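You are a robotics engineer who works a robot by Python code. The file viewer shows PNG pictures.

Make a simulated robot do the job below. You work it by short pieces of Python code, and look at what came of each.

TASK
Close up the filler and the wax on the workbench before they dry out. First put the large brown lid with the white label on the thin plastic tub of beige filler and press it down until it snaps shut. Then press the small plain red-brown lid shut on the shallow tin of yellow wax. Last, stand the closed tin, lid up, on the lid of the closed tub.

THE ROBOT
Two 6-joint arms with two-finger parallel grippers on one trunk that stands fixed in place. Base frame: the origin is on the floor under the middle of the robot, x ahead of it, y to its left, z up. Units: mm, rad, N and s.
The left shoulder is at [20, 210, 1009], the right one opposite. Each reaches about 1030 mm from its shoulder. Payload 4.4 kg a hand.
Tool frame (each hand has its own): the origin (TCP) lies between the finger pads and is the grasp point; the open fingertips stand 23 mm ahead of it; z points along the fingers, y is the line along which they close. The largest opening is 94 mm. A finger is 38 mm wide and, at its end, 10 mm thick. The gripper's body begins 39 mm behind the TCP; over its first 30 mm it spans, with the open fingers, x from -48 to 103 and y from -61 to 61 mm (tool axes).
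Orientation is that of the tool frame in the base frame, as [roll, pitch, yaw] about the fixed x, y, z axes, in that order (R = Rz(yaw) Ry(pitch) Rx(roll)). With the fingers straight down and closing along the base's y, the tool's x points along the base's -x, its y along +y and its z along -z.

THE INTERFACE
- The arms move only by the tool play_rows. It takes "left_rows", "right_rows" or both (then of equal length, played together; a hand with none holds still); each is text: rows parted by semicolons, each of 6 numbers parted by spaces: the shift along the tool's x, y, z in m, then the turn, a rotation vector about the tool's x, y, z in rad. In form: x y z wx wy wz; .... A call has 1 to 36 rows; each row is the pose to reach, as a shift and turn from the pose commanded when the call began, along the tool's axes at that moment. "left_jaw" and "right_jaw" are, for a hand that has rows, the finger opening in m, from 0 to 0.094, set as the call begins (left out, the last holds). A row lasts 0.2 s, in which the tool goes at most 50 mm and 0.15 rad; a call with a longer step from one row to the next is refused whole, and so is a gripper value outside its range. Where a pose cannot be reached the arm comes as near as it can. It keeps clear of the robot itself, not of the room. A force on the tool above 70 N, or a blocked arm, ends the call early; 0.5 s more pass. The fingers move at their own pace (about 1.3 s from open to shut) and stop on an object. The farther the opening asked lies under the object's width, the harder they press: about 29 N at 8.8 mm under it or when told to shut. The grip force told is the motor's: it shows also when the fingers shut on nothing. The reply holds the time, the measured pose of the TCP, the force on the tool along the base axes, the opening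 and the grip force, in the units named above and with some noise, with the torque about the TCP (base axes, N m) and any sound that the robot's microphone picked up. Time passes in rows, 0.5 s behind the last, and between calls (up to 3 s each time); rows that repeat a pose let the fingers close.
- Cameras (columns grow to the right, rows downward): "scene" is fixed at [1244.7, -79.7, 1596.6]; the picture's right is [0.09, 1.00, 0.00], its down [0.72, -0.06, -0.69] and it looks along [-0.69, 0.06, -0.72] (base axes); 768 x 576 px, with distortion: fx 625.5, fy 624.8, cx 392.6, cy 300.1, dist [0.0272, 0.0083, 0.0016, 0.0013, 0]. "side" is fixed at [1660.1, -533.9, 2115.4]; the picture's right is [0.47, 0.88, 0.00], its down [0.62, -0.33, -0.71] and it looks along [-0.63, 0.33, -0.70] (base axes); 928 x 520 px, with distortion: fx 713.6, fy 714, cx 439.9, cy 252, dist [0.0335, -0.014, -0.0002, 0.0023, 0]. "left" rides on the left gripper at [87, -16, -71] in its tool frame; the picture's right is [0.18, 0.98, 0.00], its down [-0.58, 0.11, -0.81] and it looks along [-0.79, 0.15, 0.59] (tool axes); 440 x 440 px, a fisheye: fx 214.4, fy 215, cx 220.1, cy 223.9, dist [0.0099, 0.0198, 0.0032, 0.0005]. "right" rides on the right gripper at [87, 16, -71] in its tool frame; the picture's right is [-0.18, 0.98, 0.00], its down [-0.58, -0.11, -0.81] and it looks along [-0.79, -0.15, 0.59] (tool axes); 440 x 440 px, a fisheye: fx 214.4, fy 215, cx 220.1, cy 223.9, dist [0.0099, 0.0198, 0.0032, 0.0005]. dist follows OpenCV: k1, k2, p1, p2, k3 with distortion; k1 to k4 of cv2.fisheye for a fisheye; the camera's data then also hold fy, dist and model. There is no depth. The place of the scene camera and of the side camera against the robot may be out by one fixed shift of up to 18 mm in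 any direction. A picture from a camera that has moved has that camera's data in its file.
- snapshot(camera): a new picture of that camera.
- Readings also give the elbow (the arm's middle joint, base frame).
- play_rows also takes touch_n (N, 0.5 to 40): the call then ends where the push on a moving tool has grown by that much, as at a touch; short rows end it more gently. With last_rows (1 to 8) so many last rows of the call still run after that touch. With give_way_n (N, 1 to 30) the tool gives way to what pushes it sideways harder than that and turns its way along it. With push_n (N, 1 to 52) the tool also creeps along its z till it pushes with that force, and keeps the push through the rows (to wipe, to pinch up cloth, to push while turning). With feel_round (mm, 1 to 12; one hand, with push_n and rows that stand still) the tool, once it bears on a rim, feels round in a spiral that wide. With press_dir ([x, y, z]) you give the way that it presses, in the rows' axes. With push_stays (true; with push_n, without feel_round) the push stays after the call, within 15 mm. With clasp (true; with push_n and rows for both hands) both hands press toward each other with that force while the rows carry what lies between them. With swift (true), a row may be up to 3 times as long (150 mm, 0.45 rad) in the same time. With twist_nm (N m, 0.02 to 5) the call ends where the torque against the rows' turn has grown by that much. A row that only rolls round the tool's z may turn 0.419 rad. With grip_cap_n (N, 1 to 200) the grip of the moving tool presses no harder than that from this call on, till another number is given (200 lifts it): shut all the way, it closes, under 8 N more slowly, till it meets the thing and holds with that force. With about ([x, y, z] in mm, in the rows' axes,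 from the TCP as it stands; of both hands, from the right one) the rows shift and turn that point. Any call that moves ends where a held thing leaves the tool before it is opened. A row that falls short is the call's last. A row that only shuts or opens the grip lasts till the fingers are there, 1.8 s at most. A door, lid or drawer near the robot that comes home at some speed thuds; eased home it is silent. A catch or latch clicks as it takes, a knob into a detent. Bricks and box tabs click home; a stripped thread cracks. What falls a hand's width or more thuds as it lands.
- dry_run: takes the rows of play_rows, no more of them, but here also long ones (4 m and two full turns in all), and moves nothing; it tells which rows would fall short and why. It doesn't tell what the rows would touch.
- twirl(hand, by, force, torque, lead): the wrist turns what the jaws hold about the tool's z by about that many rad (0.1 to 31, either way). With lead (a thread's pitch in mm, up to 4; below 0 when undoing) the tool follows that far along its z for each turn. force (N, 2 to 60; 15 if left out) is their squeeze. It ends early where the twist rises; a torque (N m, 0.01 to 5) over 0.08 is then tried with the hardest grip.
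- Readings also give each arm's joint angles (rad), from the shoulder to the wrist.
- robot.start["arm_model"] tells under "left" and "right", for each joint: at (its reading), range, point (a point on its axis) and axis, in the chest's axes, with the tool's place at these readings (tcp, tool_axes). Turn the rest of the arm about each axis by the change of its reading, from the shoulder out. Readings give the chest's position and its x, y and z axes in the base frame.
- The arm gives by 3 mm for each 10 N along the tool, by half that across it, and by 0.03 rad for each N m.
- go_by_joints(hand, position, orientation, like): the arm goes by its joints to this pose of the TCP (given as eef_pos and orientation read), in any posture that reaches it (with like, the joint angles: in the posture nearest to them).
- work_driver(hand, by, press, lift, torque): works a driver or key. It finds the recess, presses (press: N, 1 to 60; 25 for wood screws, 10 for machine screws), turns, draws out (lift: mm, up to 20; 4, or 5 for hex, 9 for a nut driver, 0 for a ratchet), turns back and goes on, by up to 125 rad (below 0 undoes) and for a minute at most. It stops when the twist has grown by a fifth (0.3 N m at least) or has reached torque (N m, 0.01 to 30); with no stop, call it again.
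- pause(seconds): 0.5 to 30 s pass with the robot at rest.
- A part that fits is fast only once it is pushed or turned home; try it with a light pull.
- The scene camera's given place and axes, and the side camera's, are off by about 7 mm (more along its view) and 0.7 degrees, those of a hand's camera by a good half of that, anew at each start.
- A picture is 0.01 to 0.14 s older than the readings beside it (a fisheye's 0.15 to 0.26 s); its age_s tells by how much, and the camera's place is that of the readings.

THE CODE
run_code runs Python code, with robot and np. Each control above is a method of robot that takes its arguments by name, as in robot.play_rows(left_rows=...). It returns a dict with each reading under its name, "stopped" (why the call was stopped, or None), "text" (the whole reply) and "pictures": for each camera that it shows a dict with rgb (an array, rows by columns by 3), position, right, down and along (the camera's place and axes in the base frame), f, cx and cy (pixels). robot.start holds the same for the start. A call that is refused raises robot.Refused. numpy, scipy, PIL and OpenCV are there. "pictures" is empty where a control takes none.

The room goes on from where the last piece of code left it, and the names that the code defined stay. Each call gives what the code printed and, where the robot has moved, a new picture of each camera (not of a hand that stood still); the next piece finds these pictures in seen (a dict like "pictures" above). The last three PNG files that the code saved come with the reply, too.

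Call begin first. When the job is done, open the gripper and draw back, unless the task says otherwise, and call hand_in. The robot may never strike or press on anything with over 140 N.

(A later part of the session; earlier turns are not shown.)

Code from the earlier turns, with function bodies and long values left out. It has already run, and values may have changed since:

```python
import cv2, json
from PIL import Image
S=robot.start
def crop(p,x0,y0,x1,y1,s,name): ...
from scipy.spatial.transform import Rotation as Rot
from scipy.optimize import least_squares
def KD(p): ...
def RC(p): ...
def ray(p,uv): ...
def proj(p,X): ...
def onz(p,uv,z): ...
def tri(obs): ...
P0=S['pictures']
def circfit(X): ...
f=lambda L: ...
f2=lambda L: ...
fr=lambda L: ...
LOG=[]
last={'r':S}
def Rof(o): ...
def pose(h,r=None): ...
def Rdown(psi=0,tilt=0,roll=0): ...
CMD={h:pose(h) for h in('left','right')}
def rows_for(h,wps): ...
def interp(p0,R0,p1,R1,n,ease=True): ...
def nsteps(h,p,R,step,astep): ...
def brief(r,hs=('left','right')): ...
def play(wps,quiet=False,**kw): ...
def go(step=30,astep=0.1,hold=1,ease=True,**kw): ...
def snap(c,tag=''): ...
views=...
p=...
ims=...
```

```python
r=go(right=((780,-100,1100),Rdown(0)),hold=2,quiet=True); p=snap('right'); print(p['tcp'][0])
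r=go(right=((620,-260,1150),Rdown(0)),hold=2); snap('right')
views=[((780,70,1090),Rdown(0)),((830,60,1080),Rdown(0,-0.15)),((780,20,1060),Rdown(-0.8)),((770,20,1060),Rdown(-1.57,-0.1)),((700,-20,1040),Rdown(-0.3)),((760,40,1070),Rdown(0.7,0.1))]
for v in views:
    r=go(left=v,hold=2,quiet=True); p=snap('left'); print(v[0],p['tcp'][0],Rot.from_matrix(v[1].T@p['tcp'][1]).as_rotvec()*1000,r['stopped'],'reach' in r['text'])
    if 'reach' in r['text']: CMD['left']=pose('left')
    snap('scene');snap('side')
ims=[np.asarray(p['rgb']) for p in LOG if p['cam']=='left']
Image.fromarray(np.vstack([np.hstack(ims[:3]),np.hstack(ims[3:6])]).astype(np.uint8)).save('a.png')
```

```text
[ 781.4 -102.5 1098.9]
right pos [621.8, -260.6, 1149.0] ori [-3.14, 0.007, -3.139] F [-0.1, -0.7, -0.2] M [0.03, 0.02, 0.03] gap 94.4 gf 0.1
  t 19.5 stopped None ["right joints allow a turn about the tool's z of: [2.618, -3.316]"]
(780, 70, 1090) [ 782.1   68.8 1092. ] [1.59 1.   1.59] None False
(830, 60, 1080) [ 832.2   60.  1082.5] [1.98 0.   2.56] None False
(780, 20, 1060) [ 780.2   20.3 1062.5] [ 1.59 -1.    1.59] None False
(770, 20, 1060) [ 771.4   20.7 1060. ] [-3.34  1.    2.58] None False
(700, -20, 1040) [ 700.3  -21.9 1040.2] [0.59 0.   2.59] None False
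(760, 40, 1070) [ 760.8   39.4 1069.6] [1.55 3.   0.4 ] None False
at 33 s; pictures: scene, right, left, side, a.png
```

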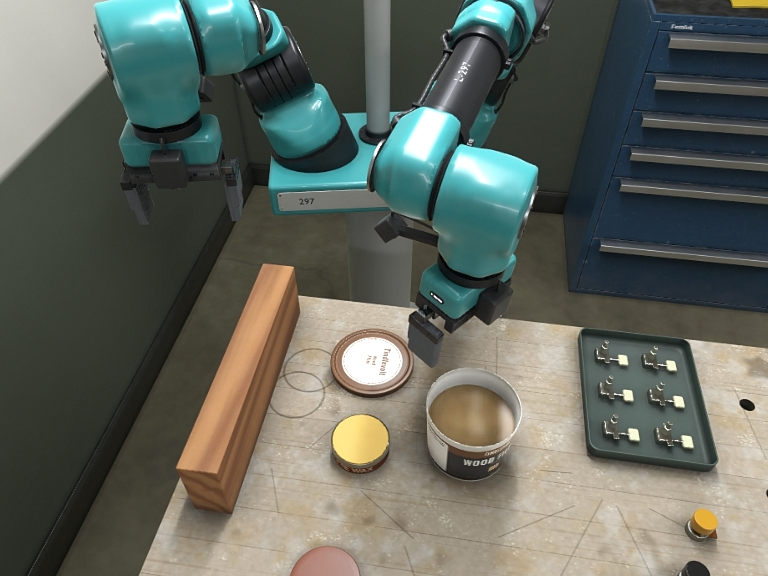

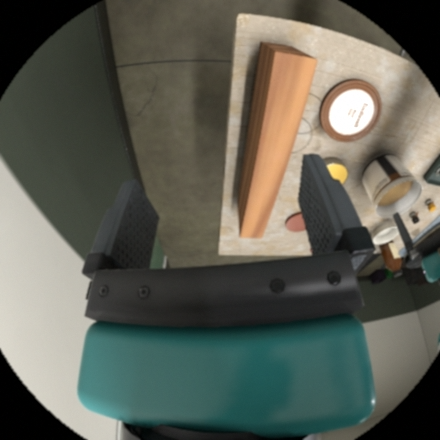

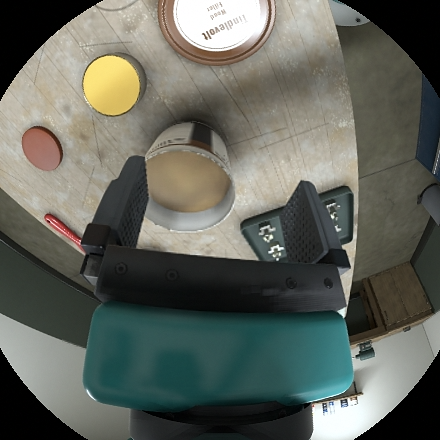

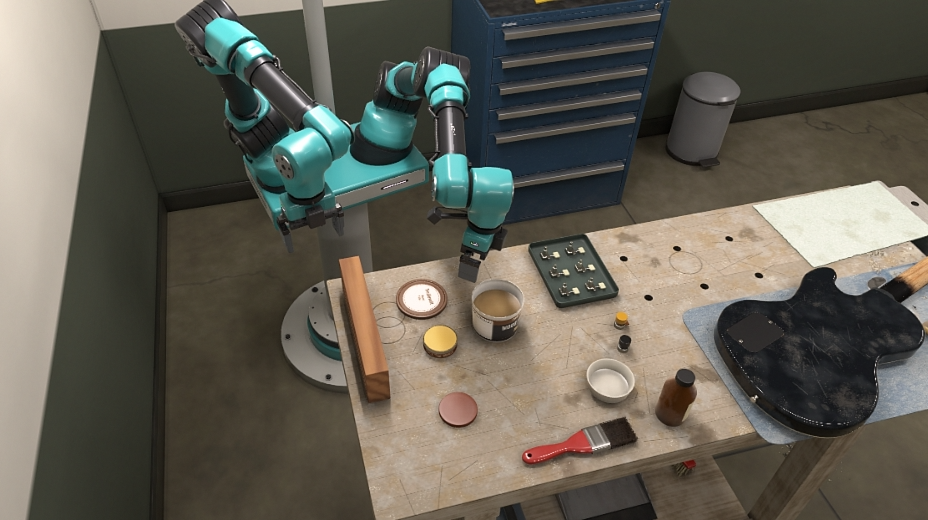

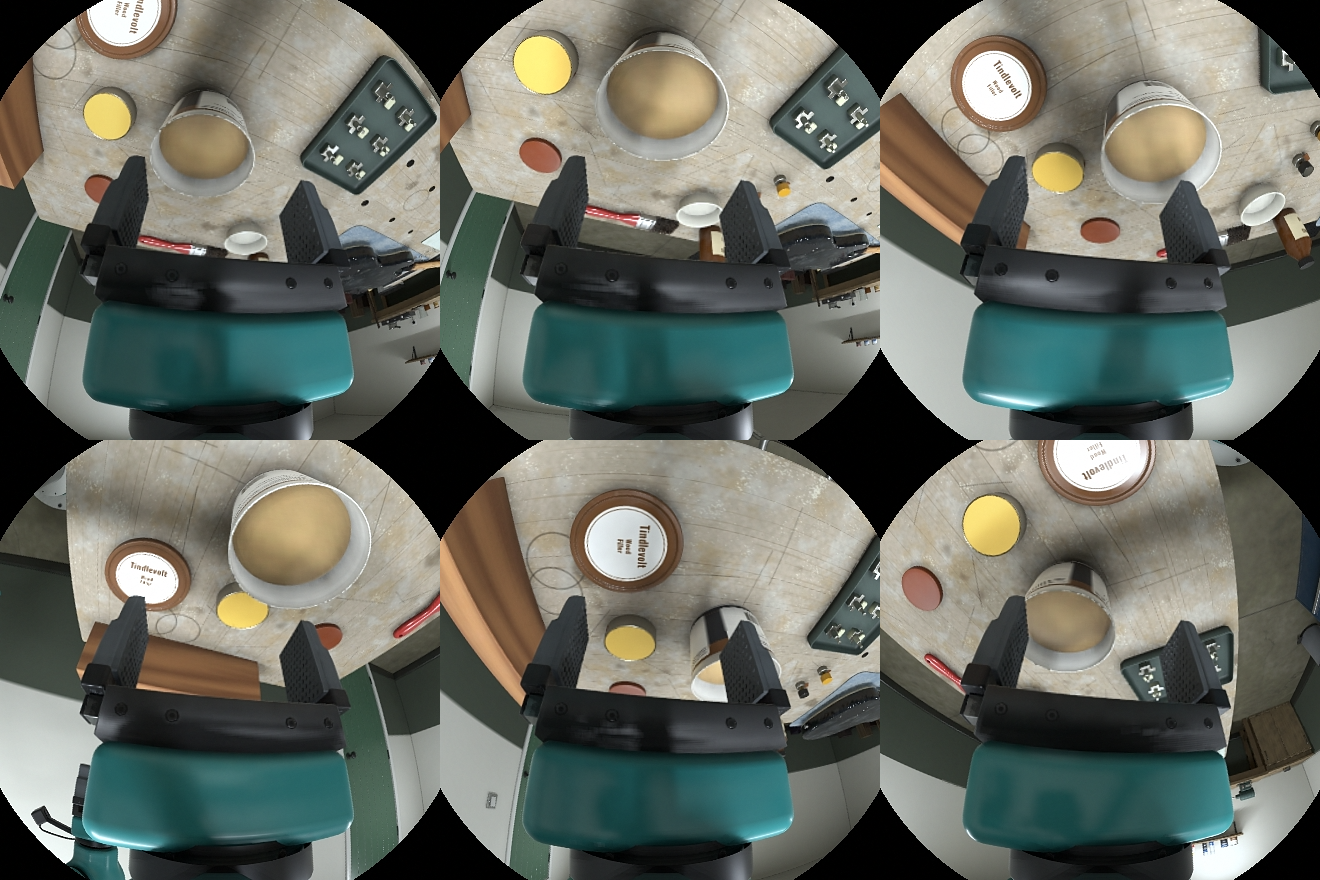

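```python
CAL={c:np.zeros(6) for c in('left','right','scene','side')}
def cor(p,v=None,c=None):
    c=c or p['cam']; v=CAL[c] if v is None else v
    R=RC(p); R2=Rot.from_rotvec(v[3:]/1000).as_matrix()@R
    q=dict(p); q['position']=np.array(p['position'])+R.T@v[:3]; q['right'],q['down'],q['along']=R2; return q
for c in P0: P0[c]['cam']=c
GM={}
for c,poly in {'left':[(0,440),(75,400),(75,230),(125,148),(152,150),(155,200),(142,243),(278,255),(274,210),(298,174),(320,178),(356,250),(360,400),(440,440)],'right':[(0,440),(72,400),(78,255),(118,175),(142,174),(165,215),(156,263),(303,250),(294,195),(298,148),(326,148),(378,232),(380,400),(440,440)]}.items():
    m=np.zeros((440,440),np.uint8); cv2.circle(m,(220,224),250,1,-1); cv2.fillPoly(m,[np.array(poly)],0); m[300:]=0; m[:3]=0; m[:,:3]=0;m[:,-3:]=0; GM[c]=m
X0,X1,Y0,Y1=540,1100,-300,400
def ortho(q,z,x0=X0,x1=X1,y0=Y0,y1=Y1,res=1.0):
    xs=np.arange(x0,x1,res); ys=np.arange(y0,y1,res); XX,YY=np.meshgrid(xs,ys,indexing='ij')
    W=np.c_[XX.ravel(),YY.ravel(),np.full(XX.size,z)]
    if q['model']=='fisheye': uv=proj(q,W)
    else:
        K,D=KD(q); c=(W-q['position'])@RC(q).T; x=c[:,0]/c[:,2]; y=c[:,1]/c[:,2]; r2=x*x+y*y; k=1+D[0]*r2+D[1]*r2*r2
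        uv=np.c_[K[0,0]*(x*k+2*D[2]*x*y+D[3]*(r2+2*x*x))+K[0,2],K[1,1]*(y*k+D[2]*(r2+2*y*y)+2*D[3]*x*y)+K[1,2]]
    uv=uv.reshape(XX.shape+(2,)).astype(np.float32)
    im=cv2.remap(np.asarray(q['rgb']).astype(np.uint8),uv[...,0],uv[...,1],cv2.INTER_CUBIC)
    m=GM.get(q['cam'],np.ones(q['rgb'].shape[:2],np.uint8))
    return im,cv2.remap(m,uv[...,0],uv[...,1],cv2.INTER_NEAREST)
HP=[p for p in LOG if p['cam'] in('left','right')]
PICS=HP+[P0['left'],P0['right'],P0['scene'],P0['side']]
ZB=890.
O=[ortho(cor(p),ZB) for p in PICS]
t=[cv2.resize(o[0]*o[1][...,None],None,fx=0.5,fy=0.5,interpolation=cv2.INTER_AREA) for o in O]
while len(t)%5: t.append(t[0]*0)
Image.fromarray(np.vstack([np.hstack(t[i:i+5]) for i in range(0,len(t),5)])).save('a.png'); print(len(PICS))
```

```text
19
at 33 s; pictures: a.png
```

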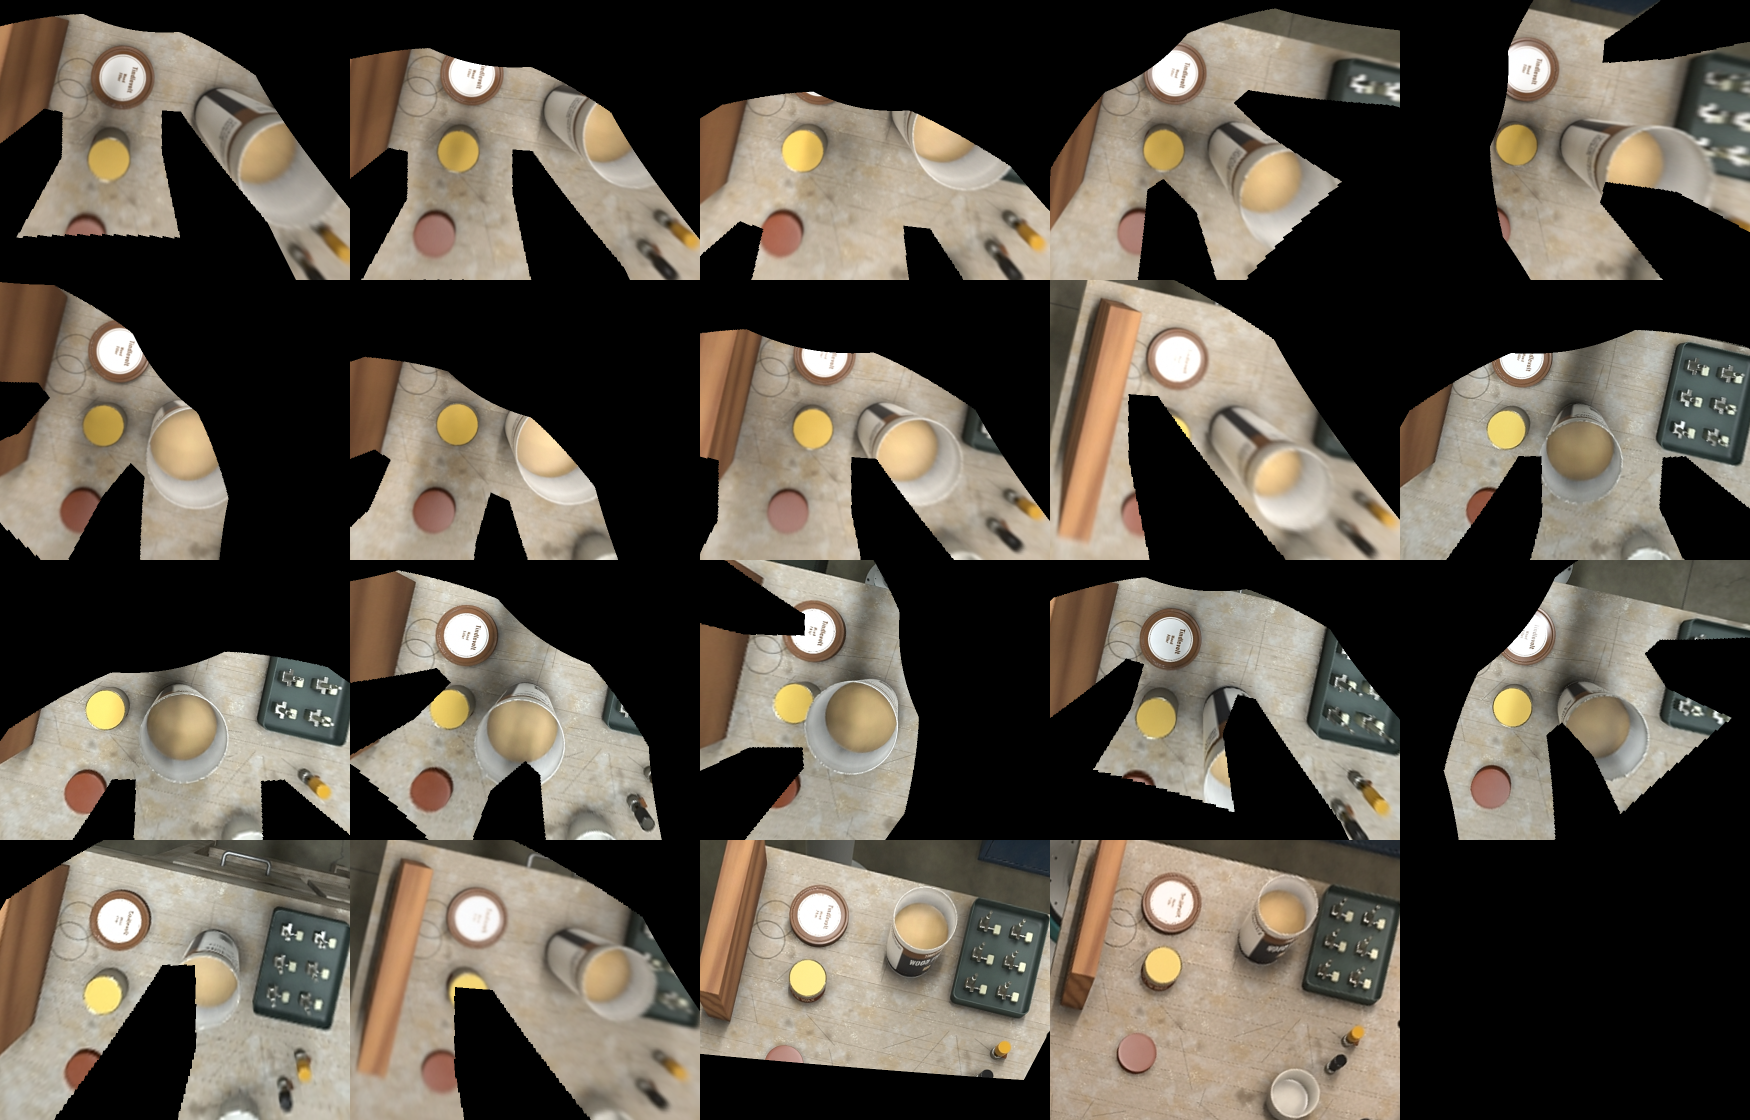

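```python
def cyl_pts(c,r,z0,z1,r0=None):
    a=np.linspace(0,2*np.pi,24,endpoint=False); r0=r0 or r
    return np.vstack([np.c_[c[0]+r0*np.cos(a),c[1]+r0*np.sin(a),a*0+z0],np.c_[c[0]+r*np.cos(a),c[1]+r*np.sin(a),a*0+z1]])
def objmask(q,z,old):
    m=np.ones((X1-X0,Y1-Y0),np.uint8)
    obs=[cyl_pts((686,-58),68,885,905),cyl_pts((820,-80),46,885,925),cyl_pts((972,-128),50,885,905),cyl_pts((1035,180),55,885,930),cyl_pts((955,290),25,885,945),cyl_pts((1005,280),25,885,945)]
    obs.append(cyl_pts((760,122),72,885,990) if old else cyl_pts((832,52),68,885,990))
    obs.append(np.array([[x,y,zz] for x,y in[(570,-155),(910,-228),(900,-300),(560,-230)] for zz in(885,975)]))
    obs.append(np.array([[x,y,zz] for x,y in[(640,235),(870,195),(910,400),(690,420)] for zz in(885,915)]))
    C=q['position']
    for W in obs:
        G=C+(W-C)*((z-C[2])/(W[:,2]-C[2]))[:,None]
        cv2.fillConvexPoly(m,cv2.convexHull(np.c_[G[:,1]-Y0,G[:,0]-X0].astype(np.int32)),0)
    XX,YY=np.meshgrid(np.arange(X0,X1),np.arange(Y0,Y1),indexing='ij')
    m[XX<600+0.24*YY]=0
    # drop grazing views
    m[np.hypot(XX-C[0],YY-C[1])>1.5*(C[2]-z)]=0
    return m
OLD=[i<3 or i>=15 for i in range(len(PICS))]
def prep(i):
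    q=cor(PICS[i]); im,m=ortho(q,ZB); m=m*objmask(q,ZB,OLD[i])
    g=np.log(im.astype(np.float32)+10); g=g.mean(2)+1.0*(g[...,2]-g[...,0])
    mf=m.astype(np.float32); bl=lambda s:cv2.GaussianBlur(g*mf,(0,0),s)/np.maximum(cv2.GaussianBlur(mf,(0,0),s),1e-3)
    return q,(bl(1.5)-bl(7))*mf,m
def match(W=20,SR=16,thr=0.6):
    D=[prep(i) for i in range(len(PICS))]; E=[cv2.erode(d[2],np.ones((2*W+1,2*W+1),np.uint8)) for d in D]; M=[]
    for i in range(len(D)):
        for j in range(i+1,len(D)):
            ok=E[i]*E[j]
            for a in range(W+SR,X1-X0-W-SR-1,16):
                for b in range(W+SR,Y1-Y0-W-SR-1,16):
                    if not ok[a,b]: continue
                    r=cv2.matchTemplate(D[j][1][a-W-SR:a+W+SR+1,b-W-SR:b+W+SR+1],D[i][1][a-W:a+W+1,b-W:b+W+1],cv2.TM_CCOEFF_NORMED)
                    u,v=np.unravel_index(r.argmax(),r.shape)
                    if r[u,v]<thr or min(u,v)==0 or max(u,v)==2*SR: continue
                    du=0.5*(r[u-1,v]-r[u+1,v])/(r[u-1,v]-2*r[u,v]+r[u+1,v]); dv=0.5*(r[u,v-1]-r[u,v+1])/(r[u,v-1]-2*r[u,v]+r[u,v+1])
                    M.append((i,j,*proj(D[i][0],[X0+a,Y0+b,ZB])[0],*proj(D[j][0],[X0+a+u-SR+du,Y0+b+v-SR+dv,ZB])[0]))
    return np.array(M)
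CN=['left','right','scene','side']
def solve(M):
    global ZB,PERR
    n=len(PICS); I=M[:,0].astype(int);J=M[:,1].astype(int)
    dI=np.zeros((len(M),3));dJ=dI.copy()
    for k,p in enumerate(PICS):
        if (I==k).any(): dI[I==k]=ray(p,M[I==k,2:4])@RC(p).T
        if (J==k).any(): dJ[J==k]=ray(p,M[J==k,4:6])@RC(p).T
    def res(x):
        Cs=[];Rs=[]
        for k,p in enumerate(PICS):
            v=x[6*CN.index(p['cam']):][:6]+x[25+6*k:][:6]; R=RC(p); Cs.append(p['position']+R.T@v[:3]); Rs.append(Rot.from_rotvec(v[3:]/1000).as_matrix()@R)
        Cs=np.array(Cs);Rs=np.array(Rs)
        def g(K,d):
            w=np.einsum('ni,nij->nj',d,Rs[K]); return (Cs[K]+w*((x[24]-Cs[K][:,2])/w[:,2])[:,None])[:,:2]
        e=(g(I,dI)-g(J,dJ)).ravel(); res.e=e
        e=np.sign(e)*np.sqrt(2*np.log1p((e/0.8)**2/2))*0.4
        return np.r_[e,x[:12]/np.tile([3,3,3,6,6,6],2),x[12:24]/np.tile([14,14,14,12,12,12],2),x[25:]/np.tile([.25,.25,.25,.8,.8,.8],n)]
    x0=np.r_[np.concatenate([CAL[c] for c in CN]),ZB,np.zeros(6*n)]
    s=least_squares(res,x0,max_nfev=40); x=s.x; res(x)
    for k,c in enumerate(CN): CAL[c]=x[6*k:6*k+6]; print(c,CAL[c])
    ZB=x[24]; PERR=x[25:].reshape(-1,6); print('ZB',ZB,'n',len(M),'med err',np.median(abs(res.e)),'perr rms',PERR.std(0),'sd',np.sqrt(np.diag(np.linalg.inv(s.jac.T@s.jac)))[:25])
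M=match(); solve(M)
M=match(18,8,0.55); solve(M)
M=match(18,4,0.55); solve(M)
```

```text
left [ 0.7  -0.61 -8.97 -3.73  3.35  0.16]
right [-0.58 -0.41 -0.19 -7.6  -2.23  2.44]
scene [  1.34 -10.84  12.57  -3.87  -4.42  10.02]
side [ 6.63 -0.3   7.96  0.58 -1.93  5.81]
ZB 900.2228671453381 n 2079 med err 0.21958803801545113 perr rms [0.26 0.27 0.22 0.73 0.82 0.65] sd [ 0.32  0.79  0.56  1.04  1.03  0.93  0.3   0.81  0.48  1.02  0.96  0.86  2.39  2.07  1.16  2.45  2.86  1.78 10.55 10.64  7.97  6.4   6.33  5.78  0.93]
left [ 0.68 -0.66 -8.99 -3.49  3.    0.03]
right [-0.44 -0.6  -0.09 -7.26 -2.08  2.49]
scene [  0.97 -10.7   12.99  -3.96  -4.99  10.07]
side [ 0.88 -1.01 10.62  1.15 -5.27  7.43]
ZB 900.2544140908238 n 3336 med err 0.19657858547151363 perr rms [0.27 0.3  0.25 0.79 0.87 0.75] sd [0.26 0.74 0.52 0.74 0.93 0.76 0.27 0.77 0.46 0.79 0.89 0.75 1.85 1.5  0.97 1.79 2.25 1.5  2.16 2.01 1.62 1.42 1.58 1.24 0.89]
left [ 0.77 -0.63 -9.01 -3.5   3.35  0.02]
right [-0.51 -0.47 -0.09 -7.68 -2.1   2.21]
scene [  0.85 -10.95  12.84  -3.7   -5.2    9.85]
side [ 0.58 -1.84 10.13  1.64 -5.45  7.28]
ZB 900.2663009115972 n 3236 med err 0.18952351520606214 perr rms [0.26 0.28 0.25 0.76 0.9  0.69] sd [0.26 0.74 0.52 0.74 0.93 0.76 0.27 0.77 0.46 0.8  0.9  0.75 1.89 1.56 0.98 1.87 2.31 1.51 2.18 2.03 1.64 1.43 1.59 1.25 0.89]
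at 33 s; pictures: none, as the robot has not moved
```

```python
from scipy.ndimage import map_coordinates, gaussian_filter1d
def circ(c,a):
    return np.c_[c[0]+c[3]*np.cos(a),c[1]+c[3]*np.sin(a),c[2]+0*a]
def edges(q,c,w=3.0,a=None,fn=None,sign=0,mask=True):
    a=np.linspace(0,2*np.pi,90,endpoint=False) if a is None else a
    uv=proj(q,circ(c,a)); t=proj(q,circ(c,a+0.01))-uv; n=np.c_[t[:,1],-t[:,0]]; n/=np.linalg.norm(n,axis=1)[:,None]
    o=proj(q,circ([c[0],c[1],c[2],c[3]+1],a))-uv; n*=np.sign((n*o).sum(1))[:,None]
    s=np.arange(-w-2,w+2.01,0.25); Pp=uv[:,None]+n[:,None]*s[None,:,None]
    im=np.asarray(q['rgb']).astype(float); v=np.stack([map_coordinates(im[...,k],[Pp[...,1],Pp[...,0]],order=1) for k in range(3)],-1)
    if fn: v=fn(v)[...,None]
    g=gaussian_filter1d(v,2.5,axis=1,order=1); g=np.linalg.norm(g,axis=2) if sign==0 else sign*g[...,0]
    g=g[:,8:-8]; k=g.argmax(1); e=uv+n*s[8:-8][k][:,None]
    ok=(k>0)&(k<g.shape[1]-1)&(g.max(1)>1.0)
    H,Wd=im.shape[:2]; ok&=(e[:,0]>3)&(e[:,0]<Wd-4)&(e[:,1]>3)&(e[:,1]<H-4)
    if mask and q['cam'] in GM: ok&=GM[q['cam']][np.clip(e[:,1].astype(int),0,439),np.clip(e[:,0].astype(int),0,439)]>0
    return e[ok],a[ok]
def fitc(pics,c,ws=(5,3,2),free=(0,1,2,3),arc=None,**kw):
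    c=np.array(c,float); qs=[cor(p) for p in pics]; free=list(free)
    for w in ws:
        E=[edges(q,c,w,a=(arc(q,c) if arc else None),**kw)[0] for q in qs]; Dd=[(q,ray(q,e)) for q,e in zip(qs,E) if len(e)>5]
        def res(x):
            cc=c.copy(); cc[free]=x; o=[]
            for q,d in Dd:
                G=q['position']+d*((cc[2]-q['position'][2])/d[:,2])[:,None]; o.append(np.hypot(G[:,0]-cc[0],G[:,1]-cc[1])-cc[3])
            return np.concatenate(o)
        s=least_squares(res,c[free],loss='cauchy',f_scale=0.4); c[free]=s.x
    return c,round(float(np.median(abs(s.fun))),2),len(s.fun)
def overlay(p,cs,box=None,s=4,cols=None):
    q=cor(p); a=np.linspace(0,2*np.pi,60,endpoint=False); U=[proj(q,circ(c,a)) for c in cs]
    if box is None:
        A=np.vstack(U); m=(A.min(0)+A.max(0))/2; h=(A.max(0)-A.min(0)).max()/2+10; box=(int(m[0]-h),int(m[1]-h),int(m[0]-h)+int(2*h),int(m[1]-h)+int(2*h))
    if s>50: s=s/(box[2]-box[0])
    im=np.array(Image.fromarray(np.asarray(p['rgb']).astype(np.uint8)).crop(box).resize((int(round((box[2]-box[0])*s)),int(round((box[3]-box[1])*s))),Image.BICUBIC))
    for k,u in enumerate(U):
        for v in (u+0.5-box[:2])*s: cv2.circle(im,(int(v[0]),int(v[1])),1,[(255,0,0),(0,255,0),(0,120,255),(255,0,255)][k%4],-1)
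    return im
def grid(ims,n,name):
    ims=list(ims)
    while len(ims)%n: ims.append(ims[0]*0)
    Image.fromarray(np.vstack([np.hstack(ims[i:i+n]) for i in range(0,len(ims),n)])).save(name)
lab=fitc(HP,(685,-58,908,42),ws=(8,5,3,2),fn=lambda v:v[...,2],sign=-1);print('label',lab)
big=fitc(HP,(*lab[0][:3],57),fn=lambda v:v[...,2]-0.5*v[...,0],sign=1);print('big',big)
wax=fitc(HP,(820,-80,925,35),ws=(8,5,3,2),fn=lambda v:v[...,0]-v[...,2],sign=-1);print('wax',wax)
sl=fitc(HP,(965,-125,908,38),ws=(8,5,3,2),fn=lambda v:v[...,0]-v[...,1],sign=-1);print('slid',sl)
TP=HP[3:]
tub=fitc(TP,(830,55,985,55),ws=(10,6,3,2),fn=lambda v:v[...,2],sign=-1);print('tub',tub)
grid([overlay(HP[i],[tub[0]],s=450) for i in(3,5,7,9,10,11,12,14)],4,'a.png')
grid([overlay(HP[i],[lab[0],big[0]],s=450) for i in(0,8,12,13)]+[overlay(HP[i],[wax[0]],s=450) for i in(0,4,10,13)]+[overlay(HP[i],[sl[0]],s=450) for i in(1,6,10,14)],4,'b.png')
```

```text
label (array([684.69, -55.19, 907.66,  42.32]), 0.44, 839)
big (array([684.67, -55.09, 906.84,  58.57]), 0.58, 798)
wax (array([816.53, -76.89, 921.83,  34.45]), 0.53, 1255)
slid (array([ 976.99, -121.43,  908.65,   38.33]), 0.87, 834)
tub (array([824.03,  56.26, 989.39,  55.6 ]), 0.53, 672)
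at 33 s; pictures: a.png, b.png
```

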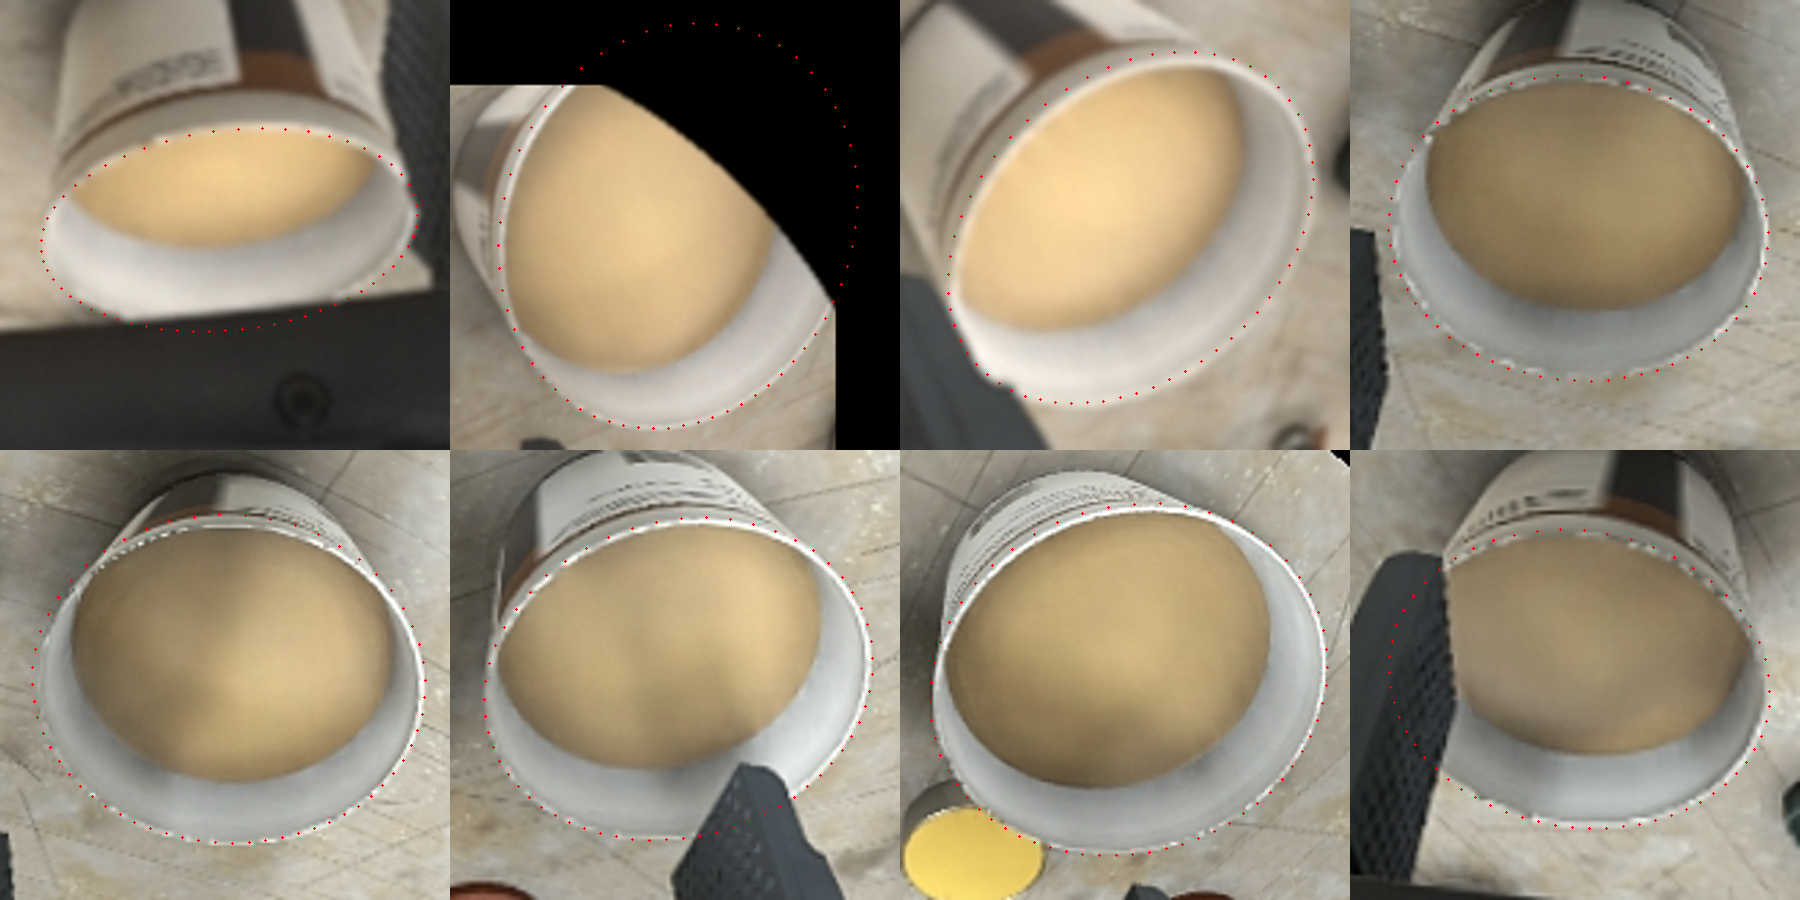

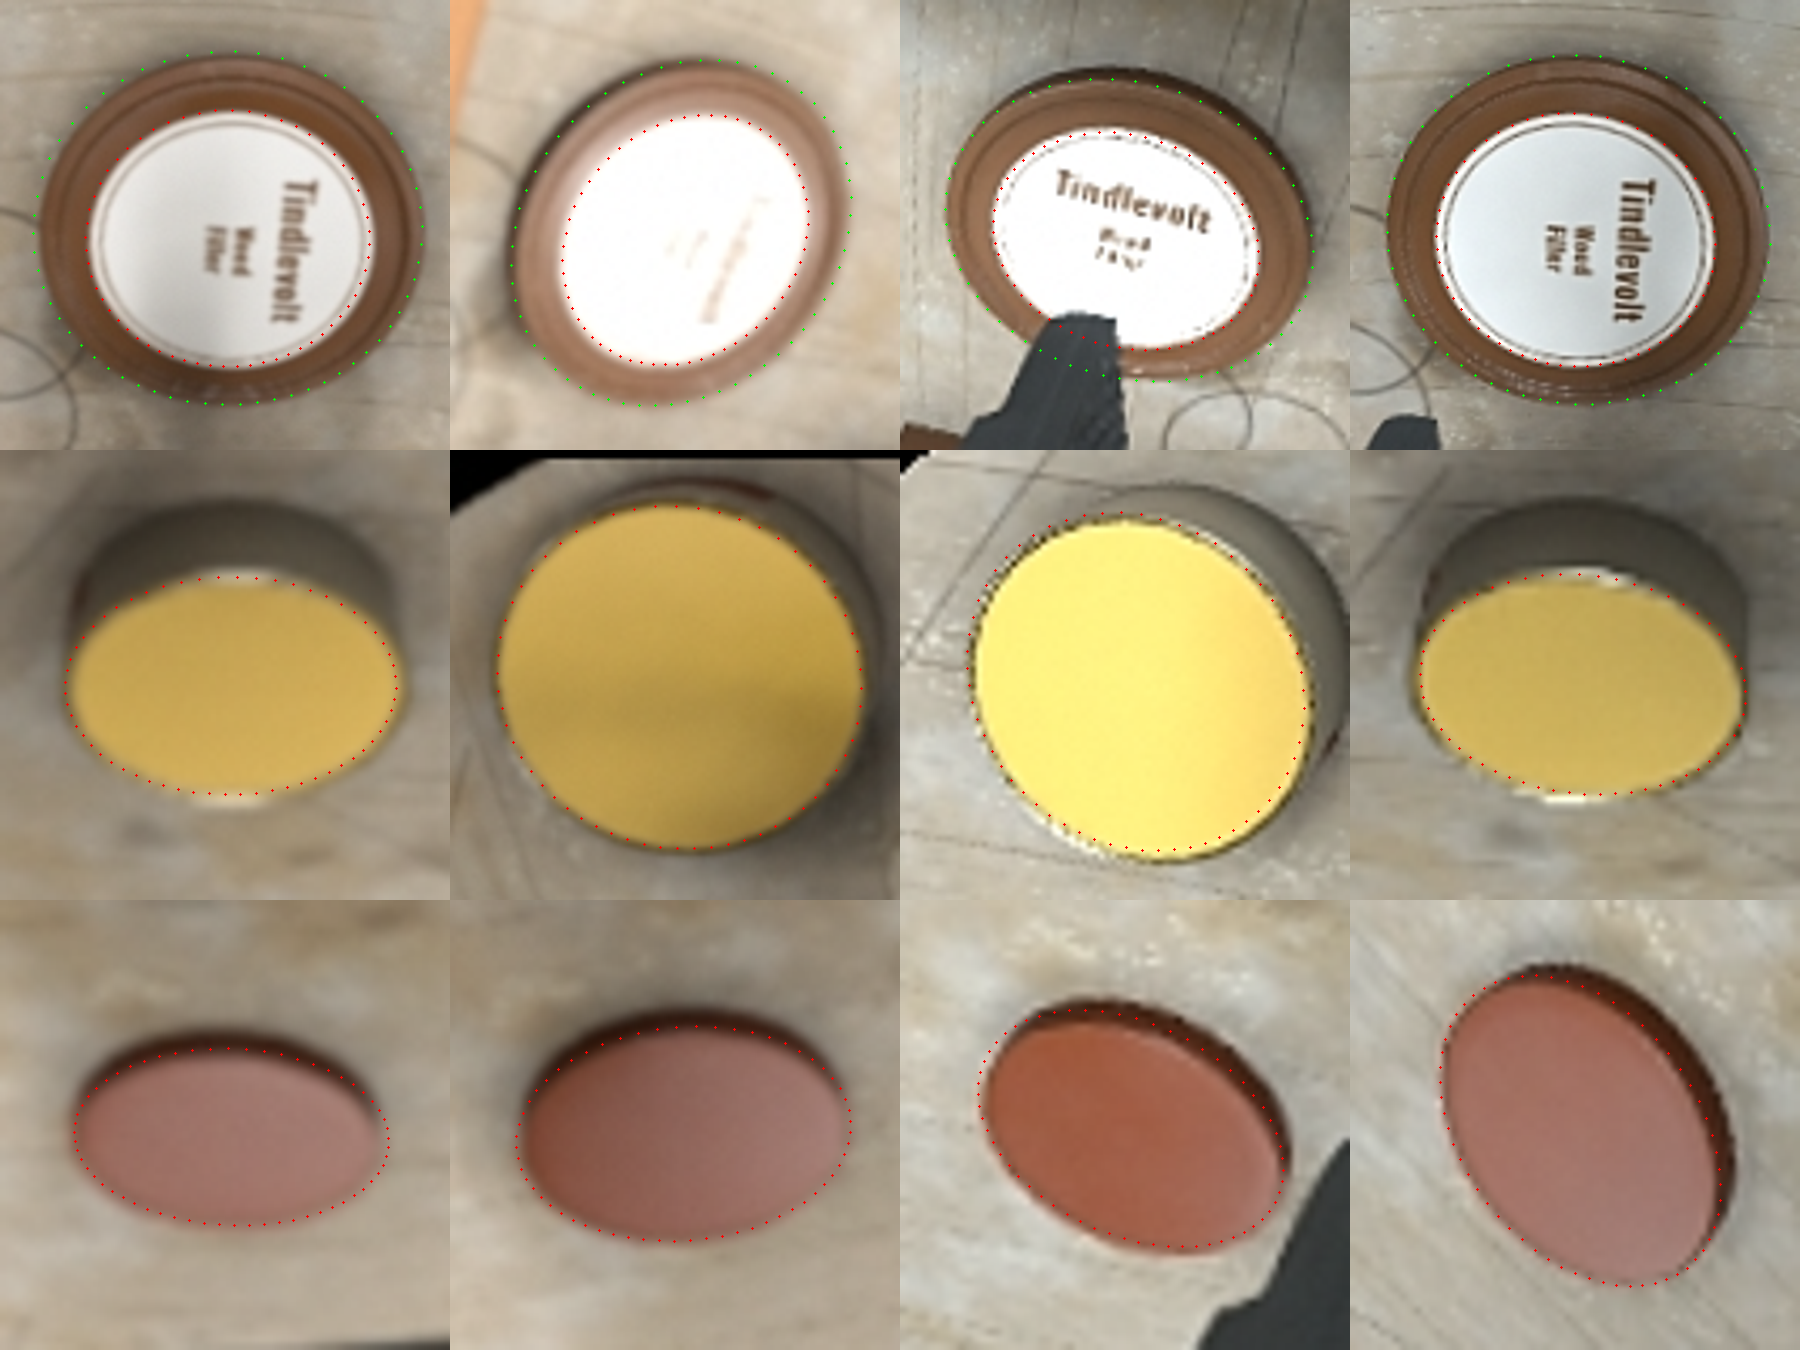

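```python
def toolpts(p,T):
    t,R=p['tcp']; return t+np.array(T,float)@R.T
def ov_pts(p,W,box,s):
    im=np.array(Image.fromarray(np.asarray(p['rgb']).astype(np.uint8)).crop(box).resize((int((box[2]-box[0])*s),int((box[3]-box[1])*s)),Image.BICUBIC))
    im=(255*(im/255.)**0.6).astype(np.uint8)
    for v in (proj(cor(p),W)+0.5-box[:2])*s: cv2.circle(im,(int(v[0]),int(v[1])),3,(255,0,0),-1)
    return im
T=[(a,b,c) for a in(-19,19) for b in(-57,-47,47,57) for c in(23,)]+[(a,b,c) for a in(-19,19) for b in(-47,47) for c in(0,-23)]
grid([ov_pts(HP[i],toolpts(HP[i],T),(70,135,390,295),5) for i in(1,10)],1,'a.png')
# block
sc=cor(P0['scene']); sd=cor(P0['side']); rr=cor(P0['right'])
print('block top corners',tri([(sc,(294,266)),(sd,(358,256)),(rr,(275.3,45.7))]),tri([(sc,(217,473.5)),(sd,(387.5,371)),(rr,(248,203))]))
print('block foot',onz(sc,[(299,314),(232,512)],900.3))
print('edge',onz(sc,[(302,296),(450,312),(580,327)],900.3))
AM=S['arm_model']; CH=np.array([0,0,1009.])
def fk(h,q,allp=False):
    m=AM[h]; R=np.eye(3); t=np.zeros(3); pts=[];axs=[]
    for k in range(7):
        pts.append(R@np.array(m['point'][k])+t+CH); axs.append(R@np.array(m['axis'][k]))
        if k==2: continue
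        a=np.array(m['axis'][k]); a=a/np.linalg.norm(a); Rk=Rot.from_rotvec(a*(q[k]-m['at'][k])).as_matrix(); pk=np.array(m['point'][k])
        t=t+R@(pk-Rk@pk); R=R@Rk
    o=(R@np.array(m['tcp'])+t+CH,R@np.array(m['tool_axes']).T)
    return o+(np.array(pts),np.array(axs)) if allp else o
def ik(h,p,R,q0=None):
    q0=np.array(q0 if q0 is not None else last['r'][h+'_joint angles'],float); idx=[0,1,3,4,5,6]; rg=np.array(AM[h]['range'])[idx]
    def res(x):
        q=np.zeros(7);q[idx]=x; a,b=fk(h,q); return np.r_[a-p,300*Rot.from_matrix(R.T@b).as_rotvec()]
    s=least_squares(res,np.clip(q0[idx],rg[:,0]+1e-3,rg[:,1]-1e-3),bounds=(rg[:,0],rg[:,1])); q=np.zeros(7);q[idx]=s.x; return q,round(float(np.linalg.norm(s.fun)),1)
for h in CMD: print(h,fk(h,last['r'][h+'_joint angles'])[0],pose(h)[0])
print('R over tub',ik('right',(824,56,1020),Rdown(0)),'L over tub',ik('left',(824,56,1020),Rdown(0)))
print('R tin',ik('right',(816.5,-77,925),Rdown(0)),'L tin',ik('left',(816.5,-77,925),Rdown(0)))
for a in(0.5,0.6,0.7,0.8): print('R slid',a,ik('right',(977,-121,930),Rdown(0,-a)))
```

```text
block top corners (array([ 578.46, -156.78,  993.07]), [array([-0.3,  0.5]), array([ 0.1, -0.4]), array([-0.1, -0.1])]) (array([ 890.88, -227.77,  992.27]), [array([0.1, 0.5]), array([ 0.8, -0.6]), array([-0.9, -0.1])])
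block foot [[ 583.65 -158.26  900.3 ]
 [ 889.06 -228.18  900.3 ]]
edge [[ 546.08 -154.46  900.3 ]
 [ 596.01   68.96  900.3 ]
 [ 639.63  256.29  900.3 ]]
left [ 760.25   38.43 1069.05] [ 760.8   39.4 1069.6]
right [ 620.68 -260.91 1149.51] [ 621.7 -260.3 1149.1]
R over tub (array([-0.45,  1.38,  0.  ,  0.26, -0.32,  1.63,  0.45]), 16.9) L over tub (array([-0.33,  1.21,  0.  ,  0.54, -0.33,  1.52,  0.37]), 0.0)
R tin (array([-0.28,  1.17,  0.  ,  0.85, -0.36,  1.24,  0.41]), 0.0) L tin (array([-0.44,  1.5 ,  0.  ,  0.26, -0.32,  1.54,  0.47]), 3.3)
R slid 0.5 (array([-0.2 ,  1.44,  0.  ,  0.29, -0.49,  0.96,  0.29]), 26.8)
R slid 0.6 (array([-0.19,  1.44,  0.  ,  0.3 , -0.53,  0.88,  0.32]), 12.8)
R slid 0.7 (array([-0.19,  1.41,  0.  ,  0.4 , -0.6 ,  0.74,  0.39]), 0.0)
R slid 0.8 (array([-0.17,  1.29,  0.  ,  0.75, -0.9 ,  0.48,  0.7 ]), 0.0)
at 33 s; pictures: a.png
```

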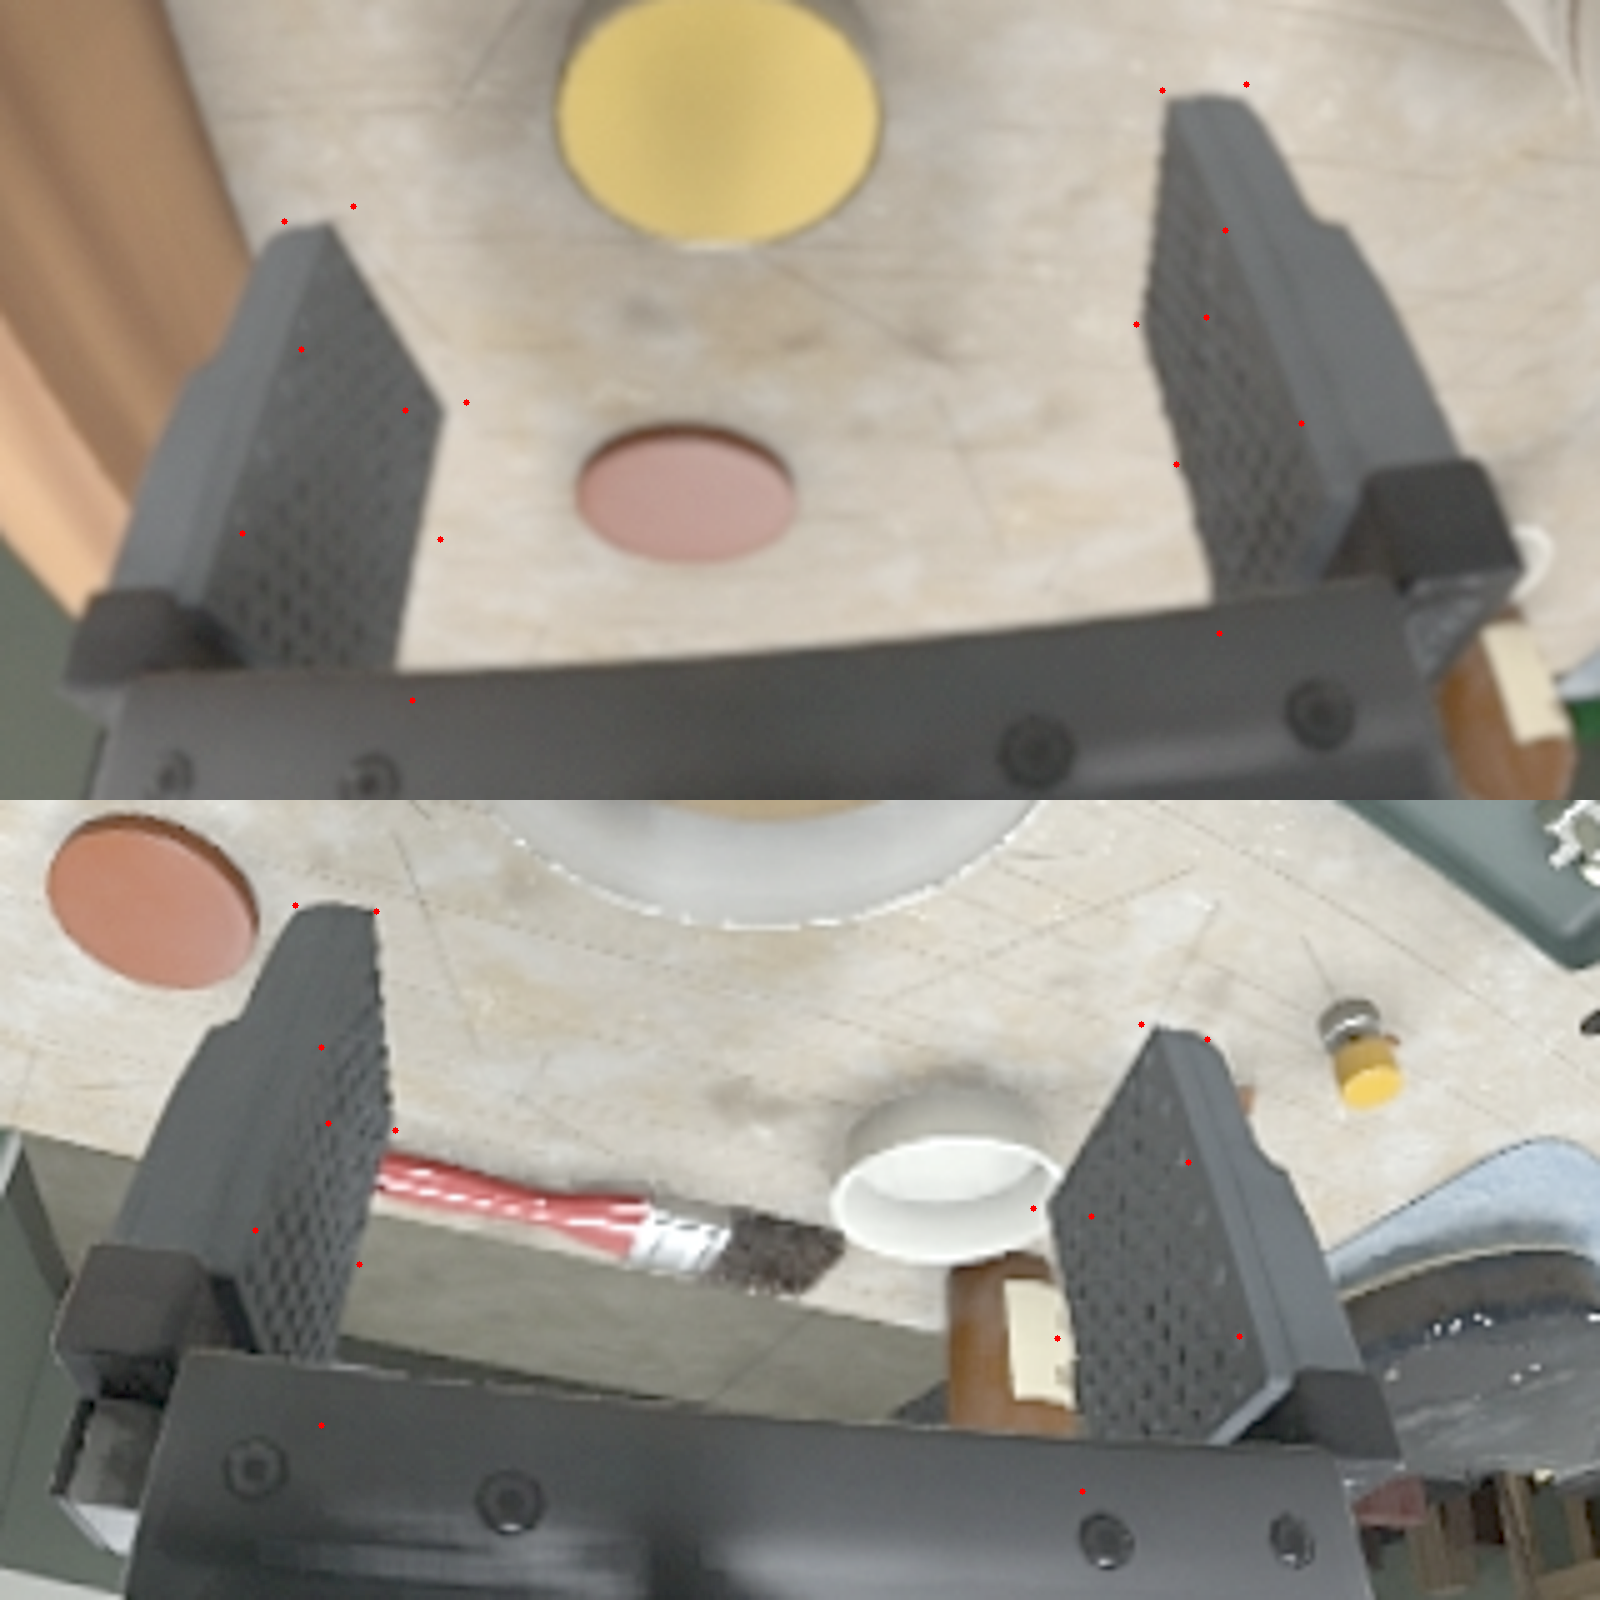

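```python
SG={'left':1,'right':-1}
def clasp_pose(h,c,zc,rad,beta,g,phi=0):
    s=SG[h]; u=np.array([-np.sin(phi),np.cos(phi),0]); R=Rdown(phi,0,s*beta)
    e=np.array([c[0],c[1],zc])+s*u*rad
    return e-R@np.array([0,s*g/2,23]),R
for beta in(0.40,0.44,0.5):
  for c,zc in(((685,15),905),((824,56),1015),((824,56),990)):
    o={}
    for h in SG:
        p,R=clasp_pose(h,c,zc,58.5,beta,16); q,e=ik(h,p,R); _,_,pts,axs=fk(h,q,True); o[h]=(pts[5],axs[5]); print(beta,c,zc,h,p,q,e,'wrist',pts[5],'ax',axs[5])
    print('   bump-end distance',np.linalg.norm((o['left'][0]-105*o['left'][1])-(o['right'][0]+105*o['right'][1])))
```

```text
0.4 (685, 15) 905 left [685.    75.09 929.3 ] [-0.24  0.83  0.    1.5   0.07  0.8   0.19] 0.0 wrist [ 684.98  144.04 1092.32] ax [ 0.19  0.9  -0.38]
0.4 (685, 15) 905 right [685.   -45.09 929.3 ] [-0.28  0.85  0.    1.48  0.07  0.79  0.23] 0.0 wrist [ 685.   -113.97 1092.35] ax [-0.23  0.9   0.38]
   bump-end distance 69.13712798183793
0.4 (824, 56) 1015 left [ 824.    116.09 1039.3 ] [-0.2   1.09  0.    0.6   0.05  1.44  0.19] 0.0 wrist [ 823.98  185.03 1202.32] ax [ 0.19  0.9  -0.38]
0.4 (824, 56) 1015 right [ 824.     -4.09 1039.3 ] [-0.32  1.21  0.    0.44  0.05  1.48  0.32] 0.0 wrist [ 824.    -72.97 1202.35] ax [-0.31  0.87  0.37]
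   bump-end distance 72.39381991627155
0.4 (824, 56) 990 left [ 824.    116.09 1014.3 ] [-0.19  1.09  0.    0.66  0.05  1.38  0.18] 0.0 wrist [ 823.98  185.03 1177.32] ax [ 0.18  0.91 -0.38]
0.4 (824, 56) 990 right [ 824.     -4.09 1014.3 ] [-0.31  1.2   0.    0.53  0.05  1.4   0.31] 0.0 wrist [ 824.    -72.97 1177.35] ax [-0.3   0.88  0.37]
   bump-end distance 71.76354323100878
0.44 (685, 15) 905 left [685.    76.06 929.22] [-0.23  0.83  0.    1.49  0.12  0.8   0.14] 0.0 wrist [ 684.98  151.47 1089.35] ax [ 0.14  0.9  -0.42]
0.44 (685, 15) 905 right [685.   -46.06 929.22] [-0.27  0.85  0.    1.48  0.12  0.79  0.18] 0.0 wrist [ 685.   -121.4  1089.38] ax [-0.18  0.89  0.42]
   bump-end distance 85.55889123945691
0.44 (824, 56) 1015 left [ 824.    117.06 1039.22] [-0.19  1.09  0.    0.6   0.09  1.44  0.18] 0.0 wrist [ 823.98  192.47 1199.35] ax [ 0.18  0.89 -0.42]
0.44 (824, 56) 1015 right [ 824.     -5.06 1039.22] [-0.31  1.2   0.    0.46  0.09  1.45  0.3 ] 0.0 wrist [ 824.    -80.4  1199.38] ax [-0.3   0.86  0.41]
   bump-end distance 89.69252729448654
0.44 (824, 56) 990 left [ 824.    117.06 1014.22] [-0.18  1.09  0.    0.66  0.09  1.38  0.16] 0.0 wrist [ 823.98  192.47 1174.35] ax [ 0.16  0.89 -0.42]
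0.44 (824, 56) 990 right [ 824.     -5.06 1014.22] [-0.3   1.19  0.    0.54  0.09  1.38  0.29] 0.0 wrist [ 824.    -80.4  1174.38] ax [-0.28  0.87  0.41]
   bump-end distance 88.99251615562417
0.5 (685, 15) 905 left [685.    77.51 929.02] [-0.21  0.83  0.    1.48  0.2   0.81  0.07] 0.0 wrist [ 684.98  162.38 1084.34] ax [ 0.07  0.88 -0.48]
0.5 (685, 15) 905 right [685.   -47.51 929.02] [-0.25  0.85  0.    1.47  0.2   0.8   0.11] 0.0 wrist [ 685.   -132.32 1084.38] ax [-0.11  0.87  0.48]
   bump-end distance 111.2541380746098
0.5 (824, 56) 1015 left [ 824.    118.51 1039.02] [-0.17  1.08  0.    0.6   0.15  1.44  0.15] 0.0 wrist [ 823.98  203.38 1194.34] ax [ 0.15  0.87 -0.47]
0.5 (824, 56) 1015 right [ 824.     -6.51 1039.02] [-0.3   1.18  0.    0.49  0.14  1.43  0.28] 0.0 wrist [ 824.    -91.32 1194.38] ax [-0.28  0.84  0.46]
   bump-end distance 115.87353967813213
0.5 (824, 56) 990 left [ 824.    118.51 1014.02] [-0.16  1.09  0.    0.65  0.15  1.38  0.14] 0.0 wrist [ 823.98  203.38 1169.34] ax [ 0.13  0.87 -0.47]
0.5 (824, 56) 990 right [ 824.     -6.51 1014.02] [-0.29  1.18  0.    0.56  0.15  1.36  0.26] 0.0 wrist [ 824.    -91.32 1169.38] ax [-0.26  0.85  0.46]
   bump-end distance 115.12600463012416
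at 33 s; pictures: none, as the robot has not moved
```

```python
go(left=((650,260,1130),Rdown(0)),quiet=True)
p,R=clasp_pose('right',(684.7,-55.1),1010,65,0.15,90)
go(right=(p+[0,0,60],R),right_jaw=0.090,quiet=True)
p,R=clasp_pose('right',(684.7,-55.1),918,65,0.15,90)
r=go(right=(p,R),step=20,hold=2); print(p)
pp=snap('right'); print(fitc([pp],lab[0],free=(0,1),fn=lambda v:v[...,2],sign=-1))
```

```text
right pos [685.4, -80.8, 945.5] ori [2.996, 0.005, 3.141] F [-0.6, 0.2, 0.2] M [0.02, 0.02, 0.02] gap 90.1 gf 0.0
  t 38.9 stopped None ["right joints allow a turn about the tool's z of: [2.443, -3.491]"]
[684.7  -79.04 947.47]
(array([685.59, -54.62, 907.66,  42.32]), 0.27, 79)
at 39 s; pictures: scene, right, left, side
```

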